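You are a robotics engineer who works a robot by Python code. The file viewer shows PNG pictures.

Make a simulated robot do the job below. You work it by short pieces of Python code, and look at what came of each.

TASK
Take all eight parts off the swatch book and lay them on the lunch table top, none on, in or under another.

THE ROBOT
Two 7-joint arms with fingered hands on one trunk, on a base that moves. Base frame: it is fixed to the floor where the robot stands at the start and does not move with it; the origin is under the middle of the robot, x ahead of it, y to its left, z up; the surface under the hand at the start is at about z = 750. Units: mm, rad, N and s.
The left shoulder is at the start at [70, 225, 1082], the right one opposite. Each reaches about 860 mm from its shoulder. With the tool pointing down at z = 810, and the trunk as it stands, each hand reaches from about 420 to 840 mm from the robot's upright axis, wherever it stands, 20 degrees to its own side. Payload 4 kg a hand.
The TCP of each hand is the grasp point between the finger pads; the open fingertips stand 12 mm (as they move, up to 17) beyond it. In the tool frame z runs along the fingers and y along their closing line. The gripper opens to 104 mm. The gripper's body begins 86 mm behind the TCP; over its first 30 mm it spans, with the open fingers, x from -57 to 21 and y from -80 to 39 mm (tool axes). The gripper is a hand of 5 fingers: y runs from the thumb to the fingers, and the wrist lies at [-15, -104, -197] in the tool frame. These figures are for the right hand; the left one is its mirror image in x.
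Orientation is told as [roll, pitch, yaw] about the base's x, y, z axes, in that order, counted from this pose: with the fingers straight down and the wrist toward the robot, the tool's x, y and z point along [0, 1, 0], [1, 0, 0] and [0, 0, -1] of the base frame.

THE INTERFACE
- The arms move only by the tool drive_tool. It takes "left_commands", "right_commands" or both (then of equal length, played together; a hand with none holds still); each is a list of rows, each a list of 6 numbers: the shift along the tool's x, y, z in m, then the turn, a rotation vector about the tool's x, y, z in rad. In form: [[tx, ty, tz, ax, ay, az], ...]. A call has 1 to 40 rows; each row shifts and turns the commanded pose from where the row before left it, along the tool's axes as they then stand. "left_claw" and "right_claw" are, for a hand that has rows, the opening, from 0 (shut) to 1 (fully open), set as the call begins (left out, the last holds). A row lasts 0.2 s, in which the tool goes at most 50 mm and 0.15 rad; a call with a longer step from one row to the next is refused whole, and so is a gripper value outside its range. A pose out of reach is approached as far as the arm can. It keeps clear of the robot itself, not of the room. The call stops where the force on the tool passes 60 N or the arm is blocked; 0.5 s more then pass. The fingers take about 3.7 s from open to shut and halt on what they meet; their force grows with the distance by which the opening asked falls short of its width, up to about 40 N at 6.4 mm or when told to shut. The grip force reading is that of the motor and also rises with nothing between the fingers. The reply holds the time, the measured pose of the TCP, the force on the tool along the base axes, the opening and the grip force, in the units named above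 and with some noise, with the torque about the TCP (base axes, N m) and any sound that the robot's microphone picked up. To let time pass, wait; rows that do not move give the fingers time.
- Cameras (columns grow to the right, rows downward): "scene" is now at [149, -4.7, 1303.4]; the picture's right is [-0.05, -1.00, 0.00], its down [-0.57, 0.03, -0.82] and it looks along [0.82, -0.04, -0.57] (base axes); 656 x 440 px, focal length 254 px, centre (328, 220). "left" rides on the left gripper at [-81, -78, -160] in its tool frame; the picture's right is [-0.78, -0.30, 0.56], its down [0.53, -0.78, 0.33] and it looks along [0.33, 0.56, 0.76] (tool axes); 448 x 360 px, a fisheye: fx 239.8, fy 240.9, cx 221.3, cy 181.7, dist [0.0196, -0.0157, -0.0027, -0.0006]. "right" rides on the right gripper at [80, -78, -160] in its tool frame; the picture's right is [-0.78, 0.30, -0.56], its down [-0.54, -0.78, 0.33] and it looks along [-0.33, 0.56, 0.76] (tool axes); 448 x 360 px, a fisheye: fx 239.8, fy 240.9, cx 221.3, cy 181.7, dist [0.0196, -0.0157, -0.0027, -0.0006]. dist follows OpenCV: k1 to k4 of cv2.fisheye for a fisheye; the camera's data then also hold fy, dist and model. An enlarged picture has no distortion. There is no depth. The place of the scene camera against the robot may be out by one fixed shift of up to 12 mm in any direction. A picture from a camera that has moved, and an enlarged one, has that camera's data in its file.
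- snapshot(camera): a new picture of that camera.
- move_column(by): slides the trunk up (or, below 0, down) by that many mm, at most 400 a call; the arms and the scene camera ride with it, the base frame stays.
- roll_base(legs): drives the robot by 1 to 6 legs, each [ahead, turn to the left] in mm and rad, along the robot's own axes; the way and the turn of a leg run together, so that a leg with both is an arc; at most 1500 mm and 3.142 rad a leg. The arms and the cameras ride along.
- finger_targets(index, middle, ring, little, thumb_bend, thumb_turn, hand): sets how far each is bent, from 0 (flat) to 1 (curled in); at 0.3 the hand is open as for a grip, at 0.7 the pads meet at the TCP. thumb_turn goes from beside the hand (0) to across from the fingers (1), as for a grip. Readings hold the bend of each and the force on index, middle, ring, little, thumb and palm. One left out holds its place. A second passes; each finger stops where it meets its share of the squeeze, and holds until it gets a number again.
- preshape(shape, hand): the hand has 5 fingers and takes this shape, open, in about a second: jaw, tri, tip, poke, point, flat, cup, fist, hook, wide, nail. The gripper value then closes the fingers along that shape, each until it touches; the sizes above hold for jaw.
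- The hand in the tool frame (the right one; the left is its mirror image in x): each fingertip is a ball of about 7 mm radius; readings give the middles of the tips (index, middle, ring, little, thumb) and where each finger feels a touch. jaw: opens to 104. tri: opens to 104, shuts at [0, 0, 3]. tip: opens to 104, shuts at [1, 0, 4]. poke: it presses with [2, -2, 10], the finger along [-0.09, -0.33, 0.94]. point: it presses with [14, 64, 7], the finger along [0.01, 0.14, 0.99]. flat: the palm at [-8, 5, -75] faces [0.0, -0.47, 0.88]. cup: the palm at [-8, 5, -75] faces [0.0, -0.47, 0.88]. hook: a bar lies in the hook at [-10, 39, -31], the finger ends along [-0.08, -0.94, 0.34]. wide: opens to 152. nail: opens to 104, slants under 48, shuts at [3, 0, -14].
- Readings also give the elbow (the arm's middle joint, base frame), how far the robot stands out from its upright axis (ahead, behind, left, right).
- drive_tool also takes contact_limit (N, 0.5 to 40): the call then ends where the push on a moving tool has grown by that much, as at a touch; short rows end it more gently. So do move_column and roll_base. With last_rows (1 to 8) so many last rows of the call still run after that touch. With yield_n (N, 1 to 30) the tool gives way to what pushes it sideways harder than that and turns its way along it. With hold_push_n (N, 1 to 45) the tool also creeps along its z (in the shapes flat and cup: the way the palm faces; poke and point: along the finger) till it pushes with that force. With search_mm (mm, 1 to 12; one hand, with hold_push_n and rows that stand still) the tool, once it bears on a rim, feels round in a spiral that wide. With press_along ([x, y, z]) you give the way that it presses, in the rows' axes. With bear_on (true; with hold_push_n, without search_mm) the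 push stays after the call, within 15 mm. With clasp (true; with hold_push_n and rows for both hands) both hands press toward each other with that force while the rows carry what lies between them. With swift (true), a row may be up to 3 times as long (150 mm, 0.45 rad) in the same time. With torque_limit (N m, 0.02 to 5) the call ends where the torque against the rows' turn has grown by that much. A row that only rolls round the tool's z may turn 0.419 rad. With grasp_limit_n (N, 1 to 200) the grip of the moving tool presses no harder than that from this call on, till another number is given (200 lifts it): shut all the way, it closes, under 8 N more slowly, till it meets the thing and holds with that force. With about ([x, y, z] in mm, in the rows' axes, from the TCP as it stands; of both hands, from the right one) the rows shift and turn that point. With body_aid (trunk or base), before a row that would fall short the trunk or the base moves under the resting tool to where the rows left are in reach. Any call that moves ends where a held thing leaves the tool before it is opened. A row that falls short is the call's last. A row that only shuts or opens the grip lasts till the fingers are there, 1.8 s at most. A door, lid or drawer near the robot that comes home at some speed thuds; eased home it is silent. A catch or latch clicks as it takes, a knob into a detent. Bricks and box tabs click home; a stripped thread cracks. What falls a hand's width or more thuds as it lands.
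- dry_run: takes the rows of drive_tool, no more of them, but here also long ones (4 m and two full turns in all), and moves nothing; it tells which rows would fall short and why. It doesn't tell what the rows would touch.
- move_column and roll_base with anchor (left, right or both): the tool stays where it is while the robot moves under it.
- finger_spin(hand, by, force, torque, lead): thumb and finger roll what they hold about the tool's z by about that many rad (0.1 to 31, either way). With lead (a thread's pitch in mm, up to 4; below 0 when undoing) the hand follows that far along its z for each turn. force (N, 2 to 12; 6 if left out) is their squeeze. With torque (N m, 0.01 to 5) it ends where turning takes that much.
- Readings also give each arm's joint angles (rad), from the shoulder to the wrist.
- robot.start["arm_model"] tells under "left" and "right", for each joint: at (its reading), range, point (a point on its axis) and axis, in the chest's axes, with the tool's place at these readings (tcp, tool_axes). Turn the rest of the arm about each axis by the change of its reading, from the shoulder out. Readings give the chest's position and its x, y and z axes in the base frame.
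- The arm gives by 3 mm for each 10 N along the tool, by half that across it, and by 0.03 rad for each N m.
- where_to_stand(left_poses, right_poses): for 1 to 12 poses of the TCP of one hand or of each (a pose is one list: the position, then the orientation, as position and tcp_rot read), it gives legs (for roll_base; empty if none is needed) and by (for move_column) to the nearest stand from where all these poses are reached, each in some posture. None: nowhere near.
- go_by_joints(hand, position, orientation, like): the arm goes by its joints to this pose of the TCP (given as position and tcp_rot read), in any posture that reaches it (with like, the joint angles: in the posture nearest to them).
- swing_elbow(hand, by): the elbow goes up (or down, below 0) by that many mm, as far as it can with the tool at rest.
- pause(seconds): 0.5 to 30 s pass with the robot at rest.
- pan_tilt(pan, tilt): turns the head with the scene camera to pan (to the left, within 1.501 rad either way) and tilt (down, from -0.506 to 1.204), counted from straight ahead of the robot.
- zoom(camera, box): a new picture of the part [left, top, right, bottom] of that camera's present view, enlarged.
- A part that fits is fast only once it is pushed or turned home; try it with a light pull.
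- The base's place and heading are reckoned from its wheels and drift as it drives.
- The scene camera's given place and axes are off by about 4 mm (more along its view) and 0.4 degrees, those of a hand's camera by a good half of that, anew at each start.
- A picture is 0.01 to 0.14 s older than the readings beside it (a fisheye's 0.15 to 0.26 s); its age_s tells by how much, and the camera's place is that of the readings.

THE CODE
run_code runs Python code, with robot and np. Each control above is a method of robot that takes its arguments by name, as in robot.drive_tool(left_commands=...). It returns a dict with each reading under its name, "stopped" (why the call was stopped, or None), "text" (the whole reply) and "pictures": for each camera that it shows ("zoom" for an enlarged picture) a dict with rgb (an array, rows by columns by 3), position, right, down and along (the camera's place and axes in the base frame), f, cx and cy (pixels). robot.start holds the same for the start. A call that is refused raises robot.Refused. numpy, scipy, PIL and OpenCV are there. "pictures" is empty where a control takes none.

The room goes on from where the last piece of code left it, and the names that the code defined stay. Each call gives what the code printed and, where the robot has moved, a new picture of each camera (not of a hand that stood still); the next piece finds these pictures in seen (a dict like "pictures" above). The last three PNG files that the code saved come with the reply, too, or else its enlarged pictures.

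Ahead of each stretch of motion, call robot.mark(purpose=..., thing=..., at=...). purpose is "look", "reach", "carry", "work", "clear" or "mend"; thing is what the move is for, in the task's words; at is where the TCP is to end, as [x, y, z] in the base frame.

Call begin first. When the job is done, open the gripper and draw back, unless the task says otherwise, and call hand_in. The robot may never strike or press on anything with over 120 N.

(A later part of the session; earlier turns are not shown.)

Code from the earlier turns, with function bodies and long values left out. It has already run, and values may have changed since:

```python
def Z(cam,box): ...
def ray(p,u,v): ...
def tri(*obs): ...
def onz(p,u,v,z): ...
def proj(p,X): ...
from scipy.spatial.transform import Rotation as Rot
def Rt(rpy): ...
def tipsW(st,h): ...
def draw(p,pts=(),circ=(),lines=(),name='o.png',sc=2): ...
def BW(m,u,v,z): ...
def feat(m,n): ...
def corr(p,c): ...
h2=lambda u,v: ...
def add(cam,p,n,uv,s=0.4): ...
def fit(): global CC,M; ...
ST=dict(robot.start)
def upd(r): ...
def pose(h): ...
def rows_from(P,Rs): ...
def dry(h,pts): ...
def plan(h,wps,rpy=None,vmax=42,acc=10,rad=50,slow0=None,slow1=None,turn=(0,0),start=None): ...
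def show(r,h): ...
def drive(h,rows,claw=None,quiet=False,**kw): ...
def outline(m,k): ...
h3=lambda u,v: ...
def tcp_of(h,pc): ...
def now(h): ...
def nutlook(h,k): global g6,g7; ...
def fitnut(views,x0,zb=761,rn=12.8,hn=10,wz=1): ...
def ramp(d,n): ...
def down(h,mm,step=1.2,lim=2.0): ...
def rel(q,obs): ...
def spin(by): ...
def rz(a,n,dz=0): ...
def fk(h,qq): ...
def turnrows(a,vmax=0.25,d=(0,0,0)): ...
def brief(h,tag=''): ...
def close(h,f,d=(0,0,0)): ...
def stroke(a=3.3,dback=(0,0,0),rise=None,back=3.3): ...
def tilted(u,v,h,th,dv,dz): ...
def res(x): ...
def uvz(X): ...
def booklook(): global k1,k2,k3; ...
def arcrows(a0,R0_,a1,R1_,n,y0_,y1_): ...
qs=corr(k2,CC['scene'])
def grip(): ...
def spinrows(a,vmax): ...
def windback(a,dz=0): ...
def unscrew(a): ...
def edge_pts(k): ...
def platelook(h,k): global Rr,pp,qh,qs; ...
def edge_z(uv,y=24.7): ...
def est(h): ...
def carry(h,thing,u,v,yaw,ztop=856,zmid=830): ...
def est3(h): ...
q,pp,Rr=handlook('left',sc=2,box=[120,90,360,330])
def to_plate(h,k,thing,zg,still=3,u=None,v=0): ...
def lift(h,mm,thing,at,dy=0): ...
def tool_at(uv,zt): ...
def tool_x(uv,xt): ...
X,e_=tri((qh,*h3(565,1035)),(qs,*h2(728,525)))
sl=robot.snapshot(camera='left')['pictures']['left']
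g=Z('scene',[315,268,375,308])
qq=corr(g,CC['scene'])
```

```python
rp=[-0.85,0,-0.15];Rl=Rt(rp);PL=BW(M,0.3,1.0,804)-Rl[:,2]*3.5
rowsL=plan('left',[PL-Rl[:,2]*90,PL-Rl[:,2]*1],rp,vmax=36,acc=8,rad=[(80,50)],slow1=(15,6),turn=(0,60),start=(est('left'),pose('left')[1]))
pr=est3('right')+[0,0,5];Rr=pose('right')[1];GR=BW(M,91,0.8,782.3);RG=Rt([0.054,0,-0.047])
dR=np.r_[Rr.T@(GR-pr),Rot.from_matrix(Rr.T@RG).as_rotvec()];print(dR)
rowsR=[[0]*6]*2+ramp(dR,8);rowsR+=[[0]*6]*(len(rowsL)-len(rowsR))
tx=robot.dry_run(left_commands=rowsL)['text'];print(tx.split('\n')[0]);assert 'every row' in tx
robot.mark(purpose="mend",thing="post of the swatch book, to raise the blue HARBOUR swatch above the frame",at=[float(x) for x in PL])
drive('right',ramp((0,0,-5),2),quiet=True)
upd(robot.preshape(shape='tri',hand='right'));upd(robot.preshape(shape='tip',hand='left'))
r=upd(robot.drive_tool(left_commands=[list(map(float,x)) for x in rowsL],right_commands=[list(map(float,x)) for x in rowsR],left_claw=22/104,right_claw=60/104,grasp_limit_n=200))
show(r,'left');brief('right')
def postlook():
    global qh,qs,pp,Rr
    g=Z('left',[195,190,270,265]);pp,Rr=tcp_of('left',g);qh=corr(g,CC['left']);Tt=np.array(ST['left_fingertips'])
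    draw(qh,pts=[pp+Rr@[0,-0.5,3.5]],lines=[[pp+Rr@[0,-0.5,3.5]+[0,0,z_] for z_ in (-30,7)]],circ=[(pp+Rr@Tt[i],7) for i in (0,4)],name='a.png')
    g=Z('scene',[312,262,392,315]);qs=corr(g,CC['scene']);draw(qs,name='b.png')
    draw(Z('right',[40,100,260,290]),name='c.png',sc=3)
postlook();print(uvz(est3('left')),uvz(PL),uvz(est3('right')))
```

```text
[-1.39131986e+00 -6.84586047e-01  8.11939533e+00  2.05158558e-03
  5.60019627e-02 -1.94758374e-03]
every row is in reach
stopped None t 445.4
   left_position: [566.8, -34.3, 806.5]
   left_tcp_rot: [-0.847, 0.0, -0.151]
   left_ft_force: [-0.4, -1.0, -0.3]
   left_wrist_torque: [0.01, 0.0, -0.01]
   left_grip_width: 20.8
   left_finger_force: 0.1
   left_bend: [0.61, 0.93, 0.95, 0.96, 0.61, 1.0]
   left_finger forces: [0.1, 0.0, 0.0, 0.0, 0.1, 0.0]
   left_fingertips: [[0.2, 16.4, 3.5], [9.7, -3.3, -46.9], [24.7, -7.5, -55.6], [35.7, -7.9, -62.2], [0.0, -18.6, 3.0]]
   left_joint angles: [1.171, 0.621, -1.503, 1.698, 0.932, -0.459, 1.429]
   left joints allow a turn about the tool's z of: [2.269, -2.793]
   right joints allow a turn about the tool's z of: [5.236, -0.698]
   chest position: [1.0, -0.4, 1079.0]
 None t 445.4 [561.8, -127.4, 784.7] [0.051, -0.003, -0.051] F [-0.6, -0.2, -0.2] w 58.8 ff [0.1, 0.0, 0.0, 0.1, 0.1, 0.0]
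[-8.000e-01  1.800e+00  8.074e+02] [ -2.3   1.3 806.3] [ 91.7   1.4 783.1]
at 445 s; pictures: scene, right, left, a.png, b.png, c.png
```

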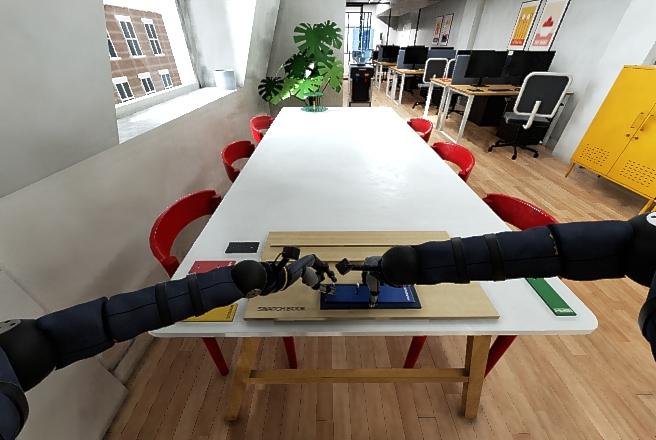

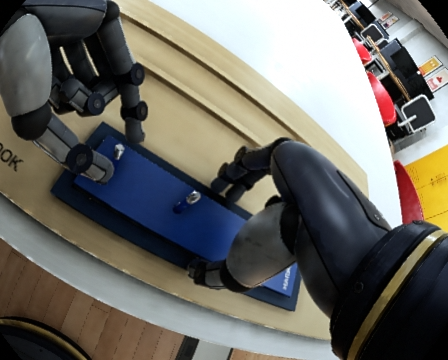

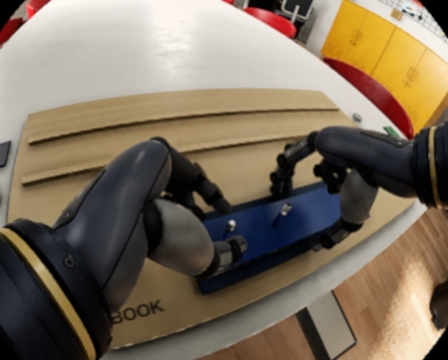

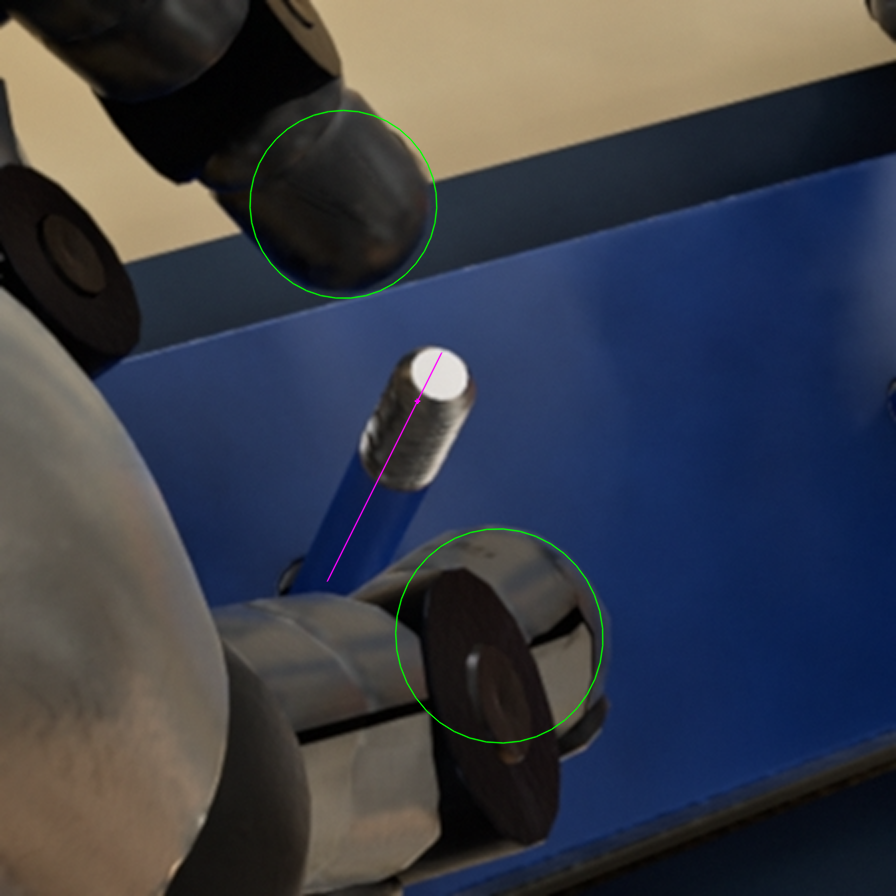

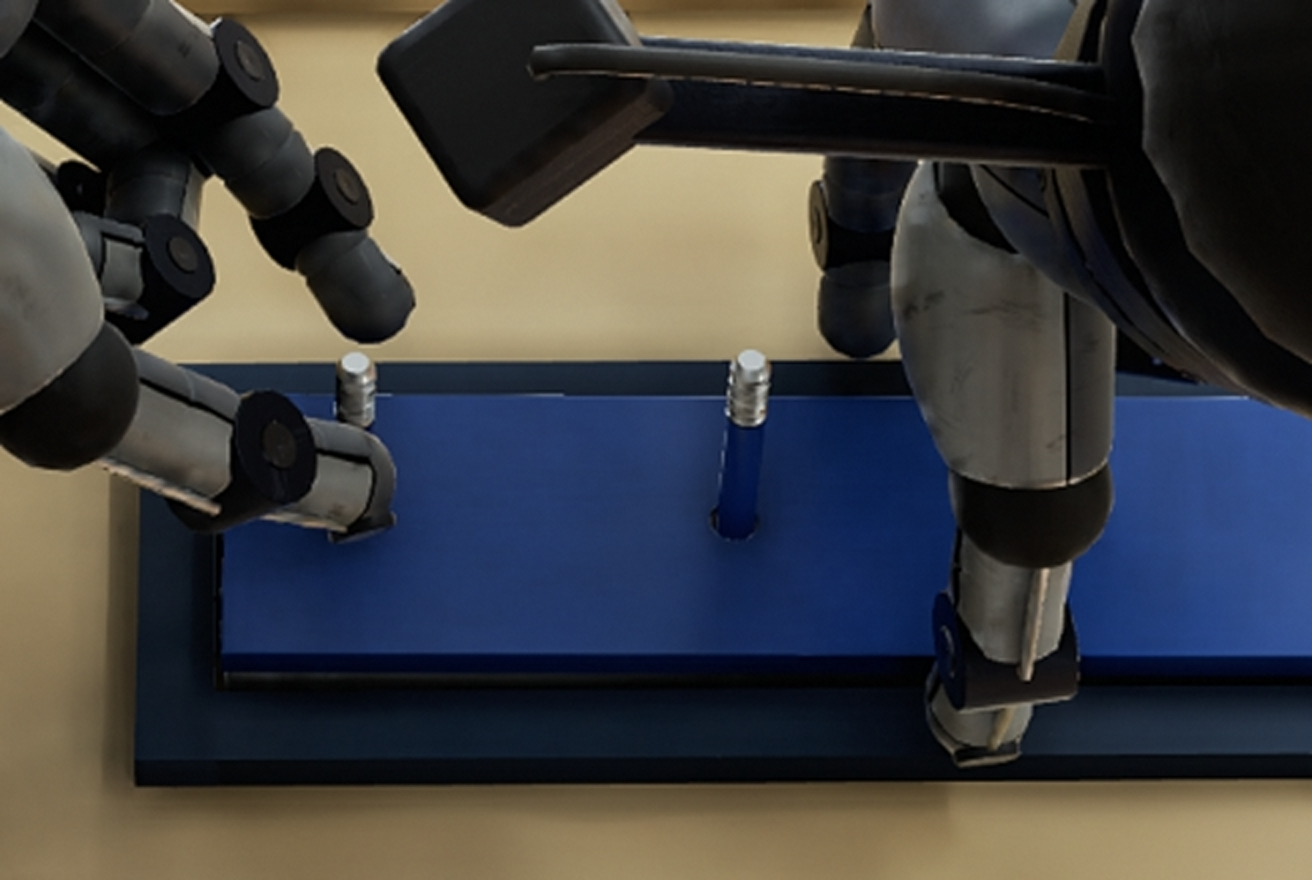

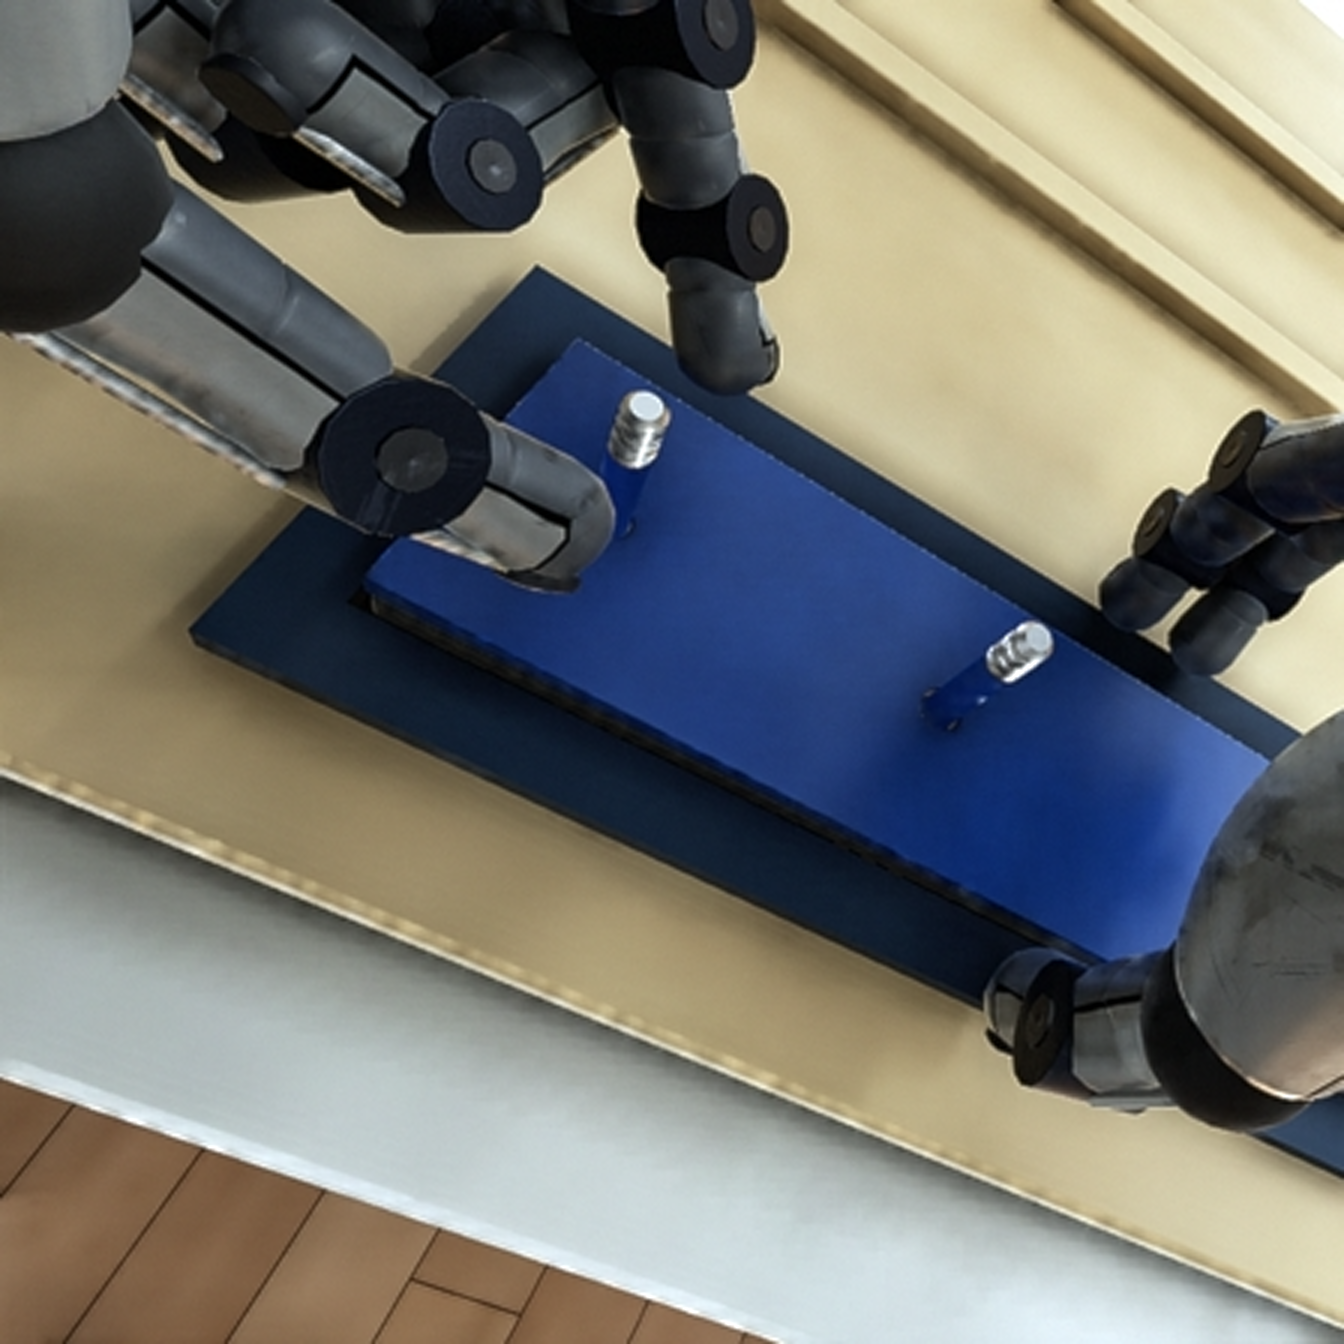

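```python
def duv(h,du,dv,dz): return pose(h)[1].T@(BW(M,du,dv,dz)-BW(M,0,0,0))
robot.mark(purpose="mend",thing="post of the swatch book, to raise the blue HARBOUR swatch above the frame",at=[float(x) for x in PL+[0,-2.4,9]])
r=close('left',7,duv('left',-0.2,-0.6,-2.0));show(r,'left')
assert ST['left_finger forces'][4]>3
r=drive('left',ramp(duv('left',2.4,0,11.3),6))
postlook()
g=Z('left',[250,130,380,270]);draw(g,name='a.png',sc=3)
```

```text
stopped None t 447.1
   left_position: [566.5, -32.9, 804.7]
   left_tcp_rot: [-0.844, 0.001, -0.15]
   left_ft_force: [0.1, 0.4, 0.6]
   left_mean force: [0.55, -0.01, 0.08]
   left_wrist_torque: [-0.02, 0.04, -0.01]
   left_grip_width: 0.2
   left_finger_force: 7.4
   left_bend: [0.68, 0.96, 0.98, 0.99, 0.68, 1.0]
   left_finger forces: [6.4, 0.0, 0.1, 0.0, 6.1, 0.0]
   left_fingertips: [[-2.4, 5.4, 3.6], [8.9, -3.6, -51.8], [25.7, -7.0, -60.2], [35.8, -8.1, -66.2], [-0.2, -10.8, 2.6]]
   left_touch: [[-1.7, 0.2, 3.6], -, -, -, [-0.1, -5.2, 3.4]]
   left_joint angles: [1.166, 0.621, -1.501, 1.696, 0.925, -0.457, 1.429]
   left joints allow a turn about the tool's z of: [2.269, -2.793]
   chest position: [1.0, -0.3, 1079.0]
stopped None t 448.5
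   left_position: [566.6, -35.4, 814.7]
   left_tcp_rot: [-0.844, 0.001, -0.15]
   left_ft_force: [0.7, -0.1, -2.2]
   left_wrist_torque: [-0.02, -0.02, 0.02]
   left_grip_width: 0.2
   left_finger_force: 6.7
   left_bend: [0.68, 1.0, 1.0, 1.0, 0.68, 1.0]
   left_finger forces: [6.5, 0.0, 0.1, 0.0, 6.2, 0.1]
   left_fingertips: [[-2.4, 5.4, 3.6], [9.0, -2.2, -58.9], [24.5, -4.5, -65.9], [37.2, -4.8, -71.6], [-0.2, -10.8, 2.6]]
   left_touch: [[-1.6, -0.2, 4.7], -, -, -, [-0.5, -4.7, 3.7]]
   left_joint angles: [1.18, 0.623, -1.492, 1.712, 0.935, -0.478, 1.435]
   left joints allow a turn about the tool's z of: [2.269, -2.967]
   chest position: [1.2, -0.4, 1079.0]
at 449 s; pictures: scene, left, b.png, c.png, a.png
```

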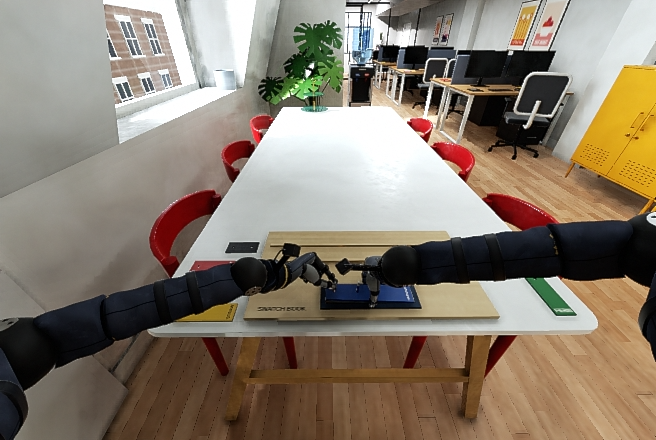

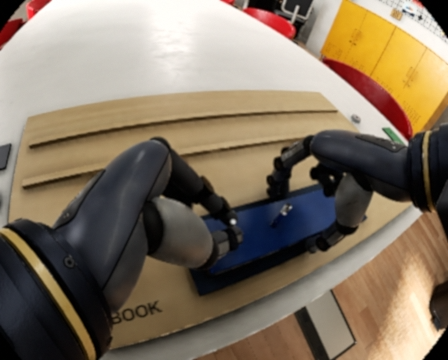

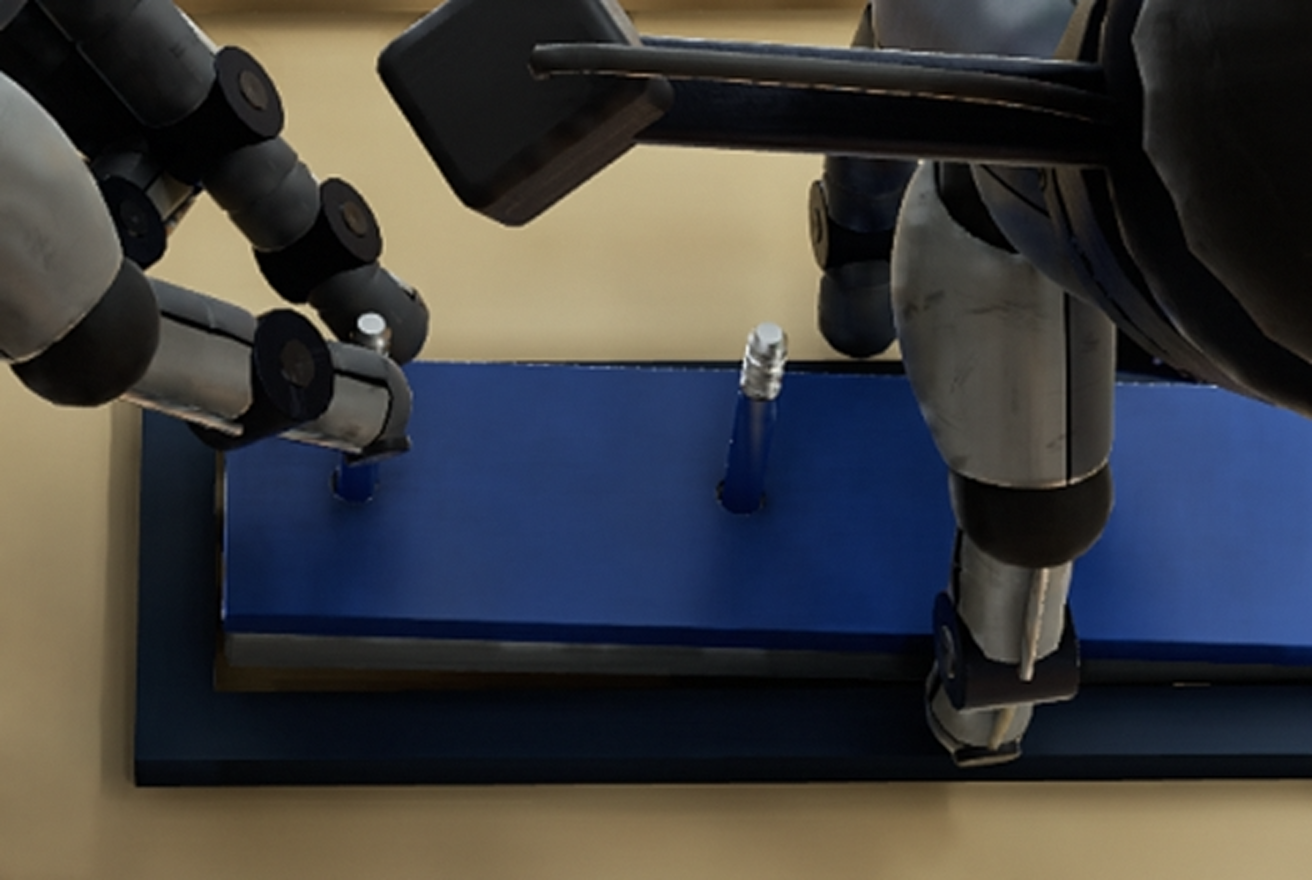

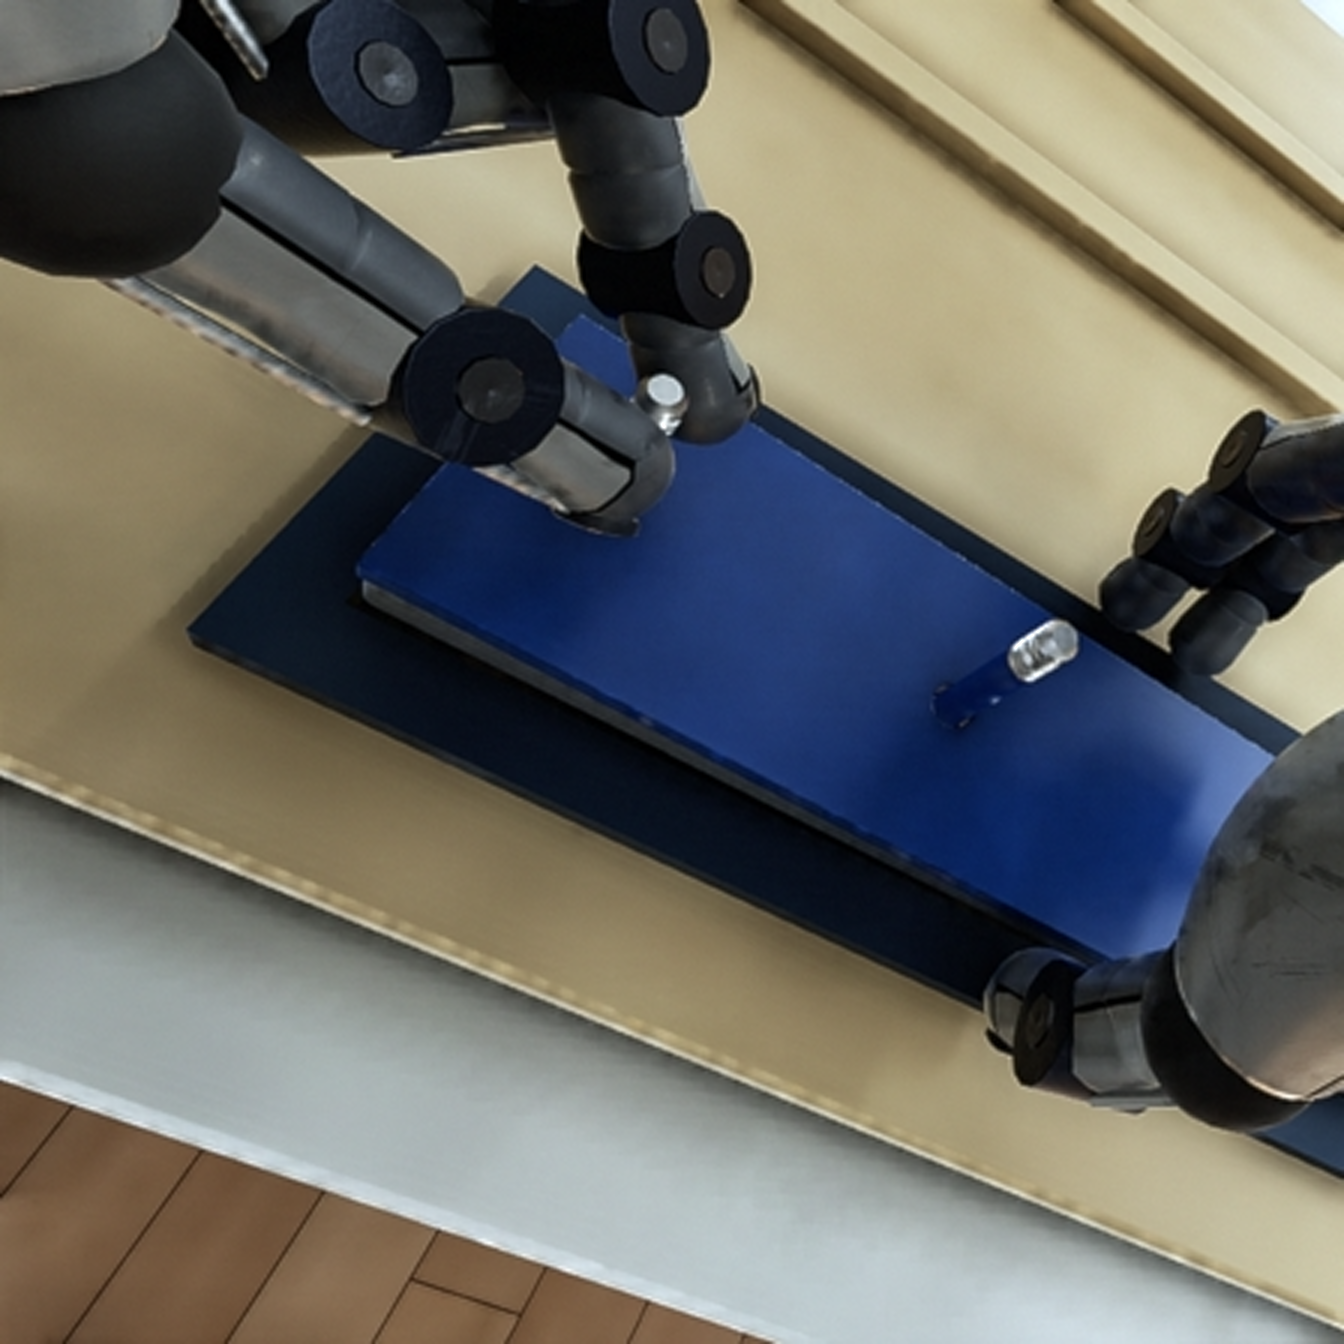

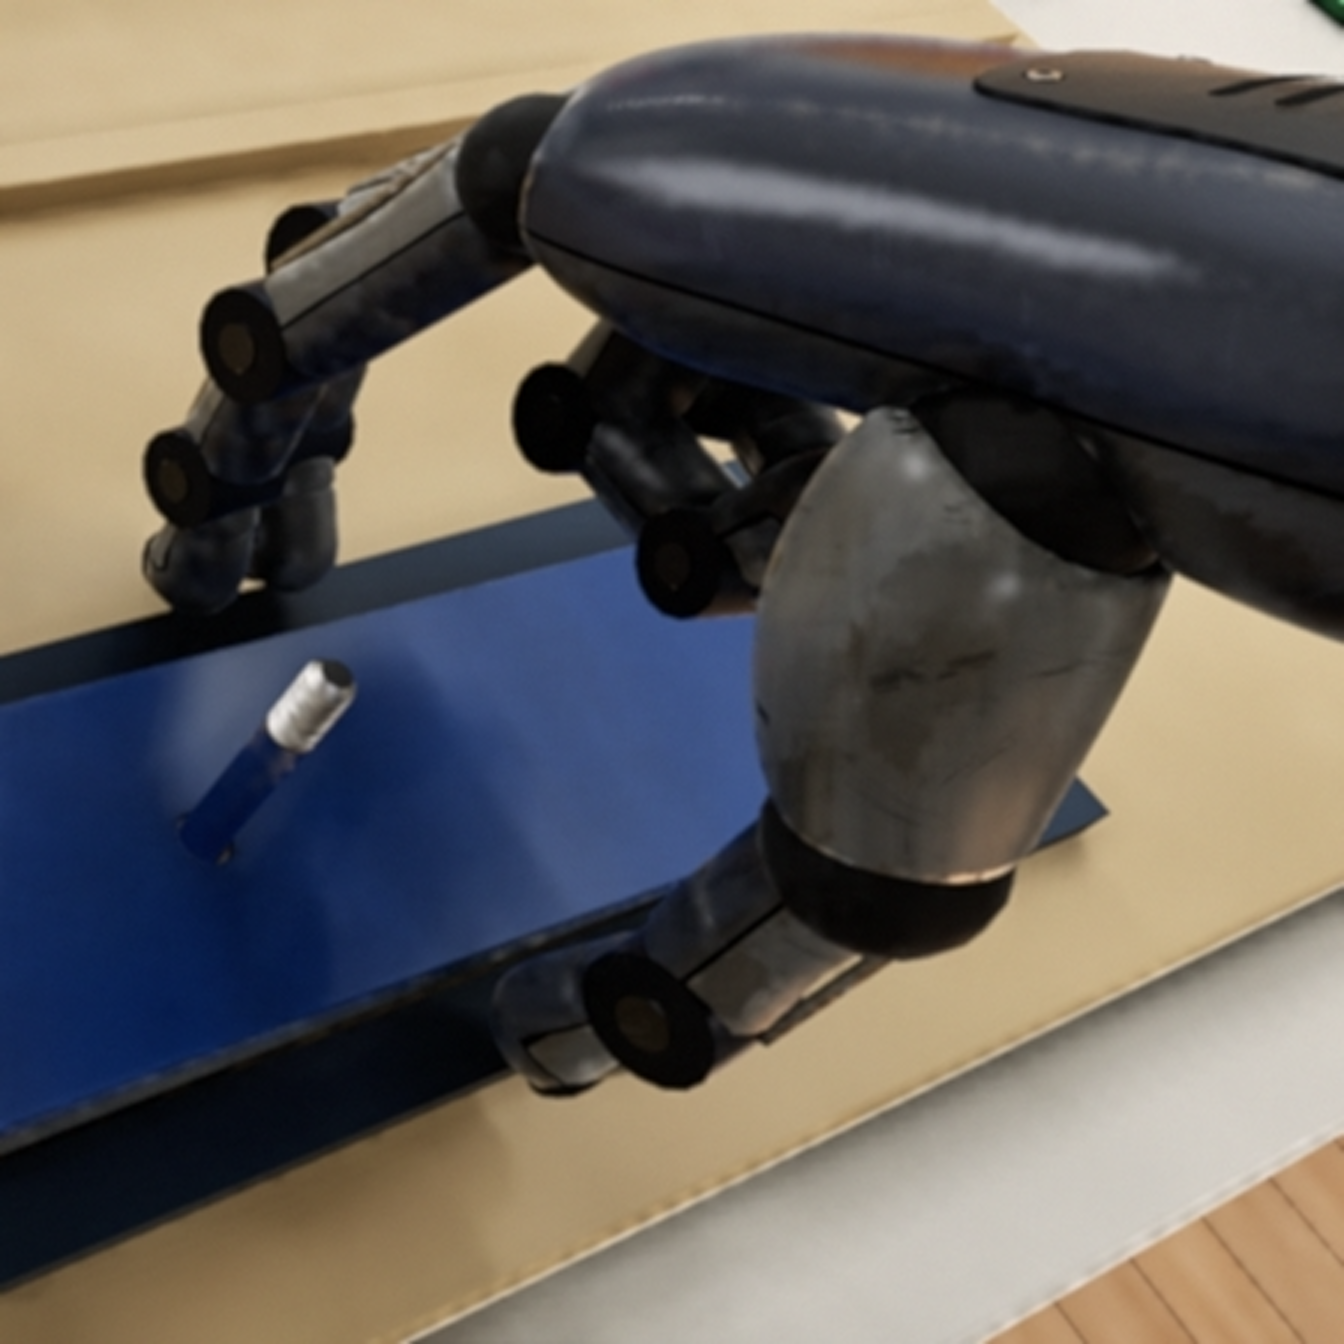

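```python
g=Z('right',[40,100,260,290]);pp,Rr=tcp_of('right',g);qh=corr(g,CC['right'])
ho=tool_at((955,706),3.2);print('hole',ho,'far',tool_at((1100,650),3.2),'near',tool_at((900,852),3.2))
dl=(float(np.clip(ho[0]-30.3,-1.5,1.5)),float(np.clip(ho[1]+0.8,-1.5,1.5)),2.2);print(dl)
robot.mark(purpose="reach",thing="blue HARBOUR swatch",at=[float(x) for x in BW(M,91,0.8,780.5)])
r=close('right',6,dl);show(r,'right');brief('left')
platelook('right',5)
draw(Z('scene',[312,255,428,320]),name='c.png')
```

```text
hole [31.3 -1.9  3.2] far [11.1 22.1  3.2] near [ 29.4 -27.1   3.2]
(1.0, -1.0999999999999999, 2.2)
stopped None t 450.1
   right_position: [561.0, -127.1, 781.8]
   right_tcp_rot: [0.051, -0.005, -0.051]
   right_ft_force: [2.7, -0.6, 1.1]
   right_mean force: [2.06, -0.21, 1.25]
   right_wrist_torque: [-0.03, 0.01, 0.04]
   right_grip_width: 45.9
   right_finger_force: 5.6
   right_bend: [0.52, 0.52, 0.99, 1.0, 0.52, 1.0]
   right_finger forces: [3.3, 3.9, 0.0, 0.0, 5.0, 0.0]
   right_fingertips: [[8.8, 30.6, 3.7], [-8.5, 29.9, 3.7], [-23.8, -6.8, -60.8], [-35.7, -7.8, -67.0], [0.3, -31.2, 2.6]]
   right_touch: [[9.4, 24.9, 4.5], [-9.5, 25.9, 6.1], -, -, [0.2, -25.1, 3.4]]
   right_joint angles: [1.688, 0.644, -2.044, 1.901, -2.334, 1.04, -1.492]
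   right joints allow a turn about the tool's z of: [5.236, -0.698]
   chest position: [1.2, -0.3, 1079.0]
 None t 450.1 [566.7, -35.5, 814.8] [-0.844, 0.001, -0.15] F [-0.6, 0.7, -1.3] w 0.2 ff [6.3, 0.0, 0.0, 0.1, 7.1, 0.0]
uvz reading [ 9.160e+01 -3.000e-01  7.818e+02] cam [ 9.210e+01 -4.000e-01  7.804e+02] fk [ 91.4   0.  781.8]
at 450 s; pictures: scene, right, a.png, b.png, c.png
```

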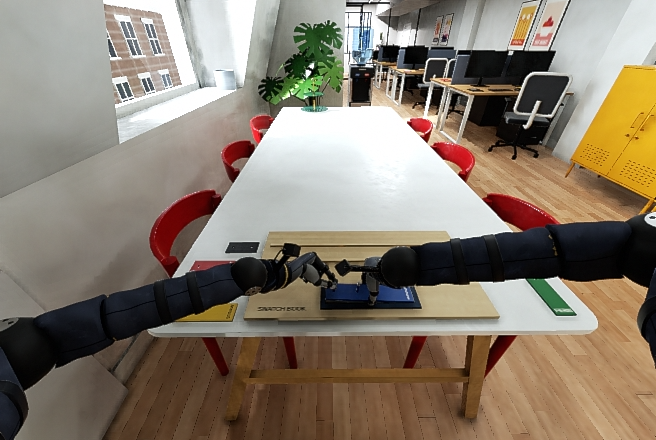

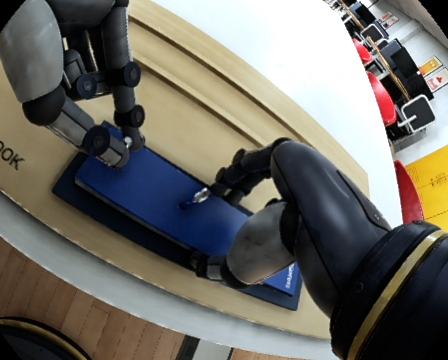

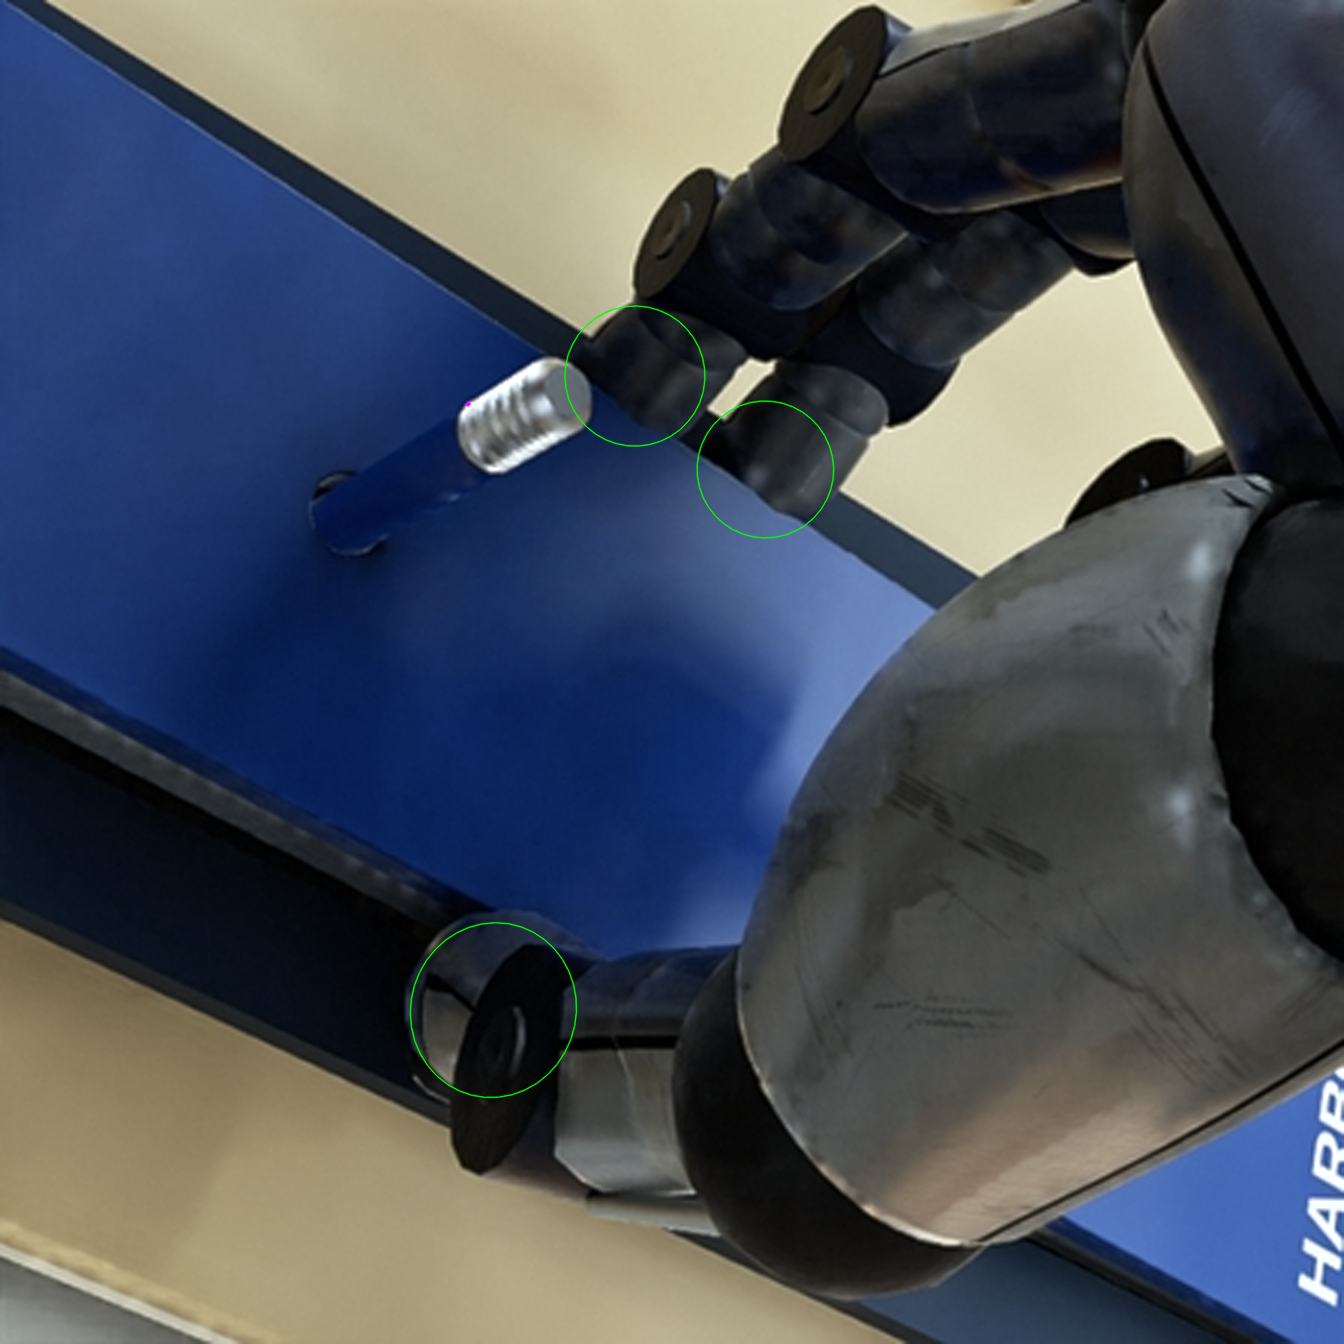

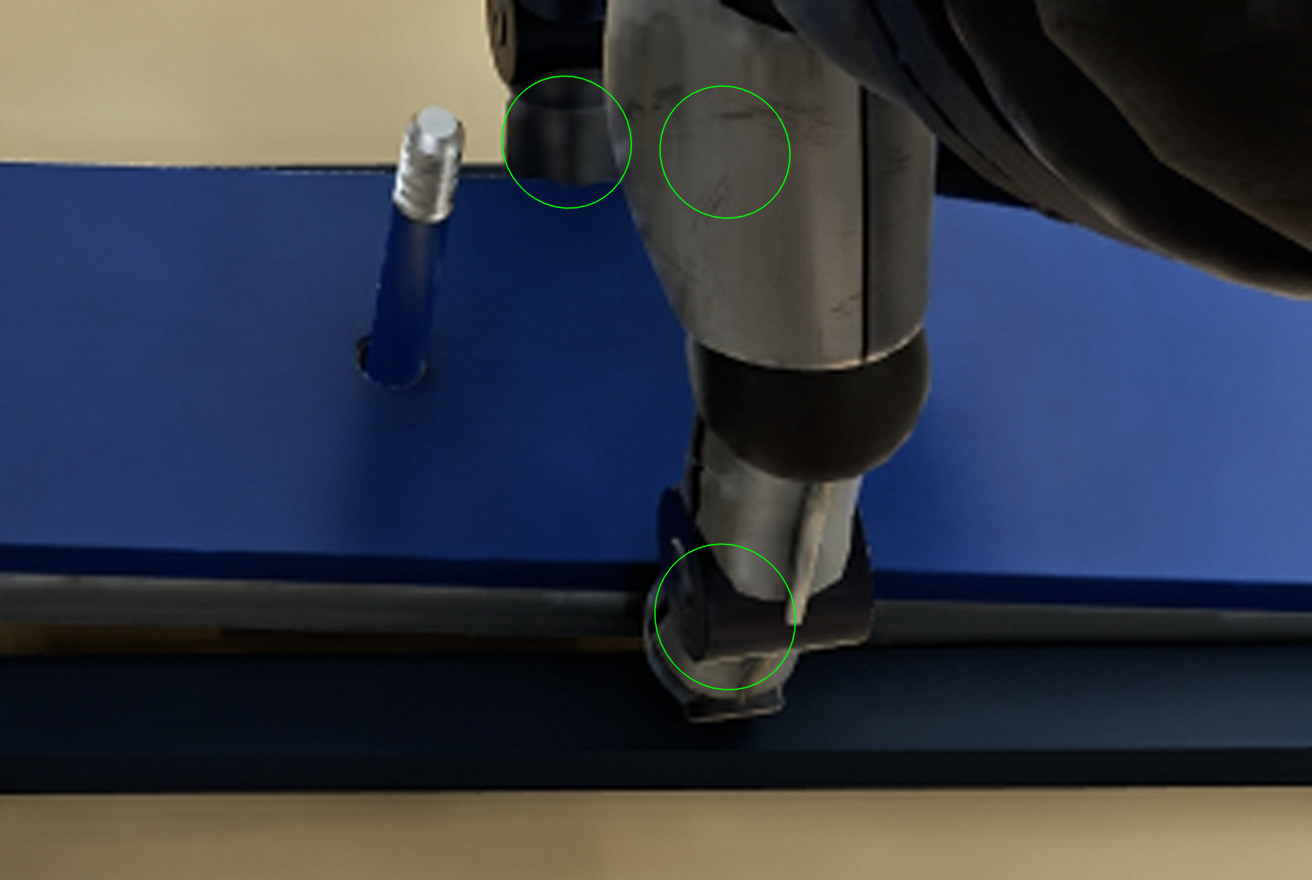

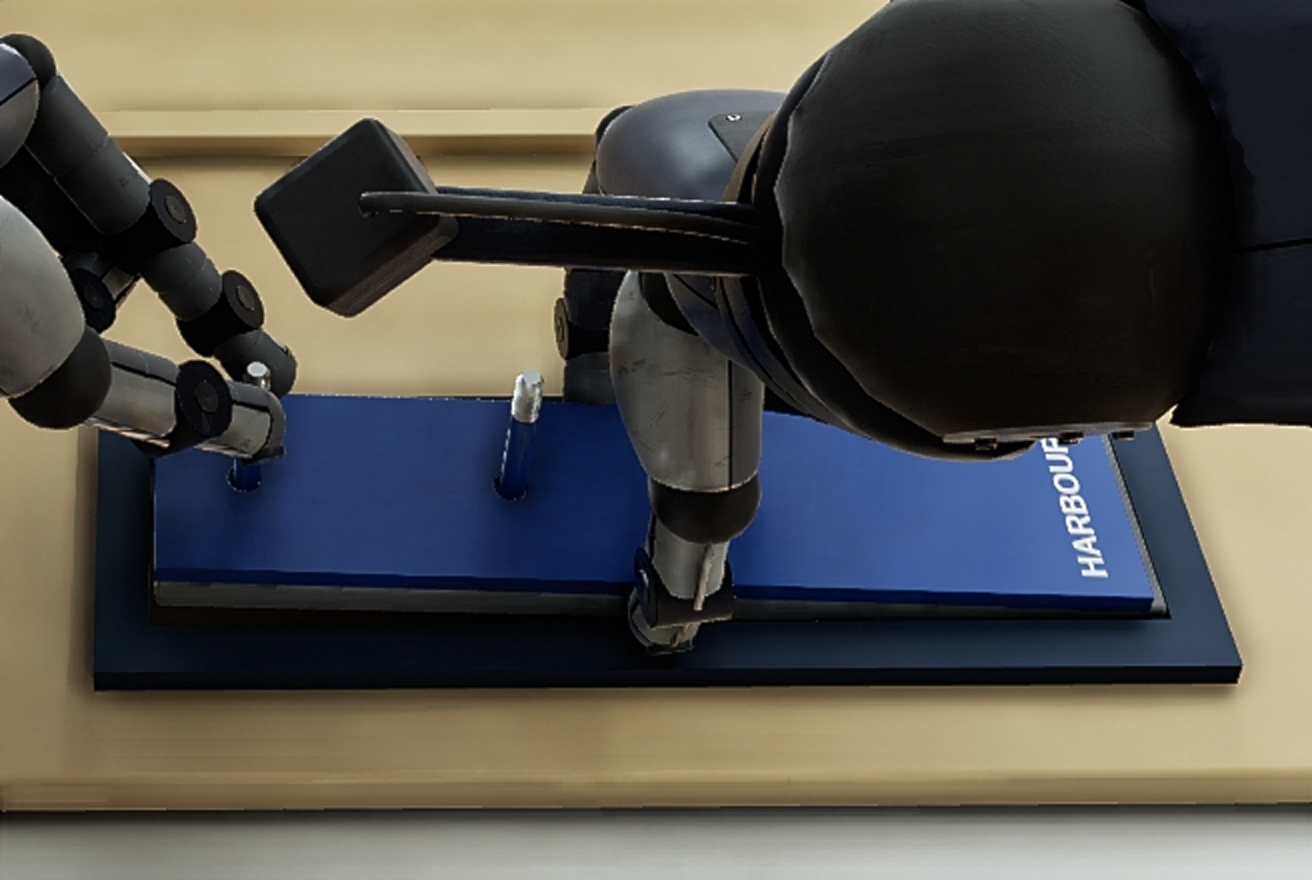

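```python
robot.mark(purpose="mend",thing="swatch book, back into its frame",at=[float(x) for x in PL+[0,0,-2]])
rl=ramp(duv('left',-2.4,-0.3,-11.6),7)+[[0]*6]*2
rr=ramp(np.r_[duv('right',-0.3,0.9,4.0),0,-0.048,0],7)+[[0]*6]*2
r=upd(robot.drive_tool(left_commands=[list(map(float,x)) for x in rl],right_commands=[list(map(float,x)) for x in rr]))
show(r,'right');brief('left');print(r.get('left_mean force'))
platelook('right',5)
draw(Z('scene',[312,255,428,320]),name='c.png')
```

```text
stopped None t 452.0
   right_position: [560.5, -126.5, 786.2]
   right_tcp_rot: [0.007, -0.001, -0.048]
   right_ft_force: [-0.1, 0.3, -0.7]
   right_mean force: [-0.28, -0.06, -0.82]
   right_wrist_torque: [0.01, -0.01, 0.03]
   right_grip_width: 45.2
   right_finger_force: 6.1
   right_bend: [0.53, 0.53, 1.0, 1.0, 0.53, 1.0]
   right_finger forces: [2.8, 2.9, 0.0, 0.0, 5.8, 0.0]
   right_fingertips: [[7.9, 29.7, 4.0], [-8.3, 29.4, 4.4], [-25.1, -5.1, -65.3], [-37.1, -4.9, -70.3], [-0.3, -32.6, 2.2]]
   right_touch: [[7.9, 23.5, 3.9], [-7.9, 24.2, 4.3], -, -, [0.4, -26.2, 3.0]]
   right_joint angles: [1.705, 0.614, -2.046, 1.892, -2.306, 1.082, -1.511]
   left joints allow a turn about the tool's z of: [2.269, -2.967]
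   right joints allow a turn about the tool's z of: [5.236, -0.698]
   chest position: [1.0, -0.4, 1078.7]
 None t 452.0 [566.6, -31.8, 805.2] [-0.845, 0.001, -0.152] F [0.2, -0.8, -0.5] w 0.2 ff [7.3, 0.1, 0.1, 0.0, 7.1, 0.0]
[0.36, -0.46, -0.25]
uvz reading [ 91.   -0.8 786.2] cam [ 9.110e+01 -2.000e-01  7.847e+02] fk [9.020e+01 5.000e-01 7.859e+02]
at 452 s; pictures: scene, right, left, a.png, b.png, c.png
```

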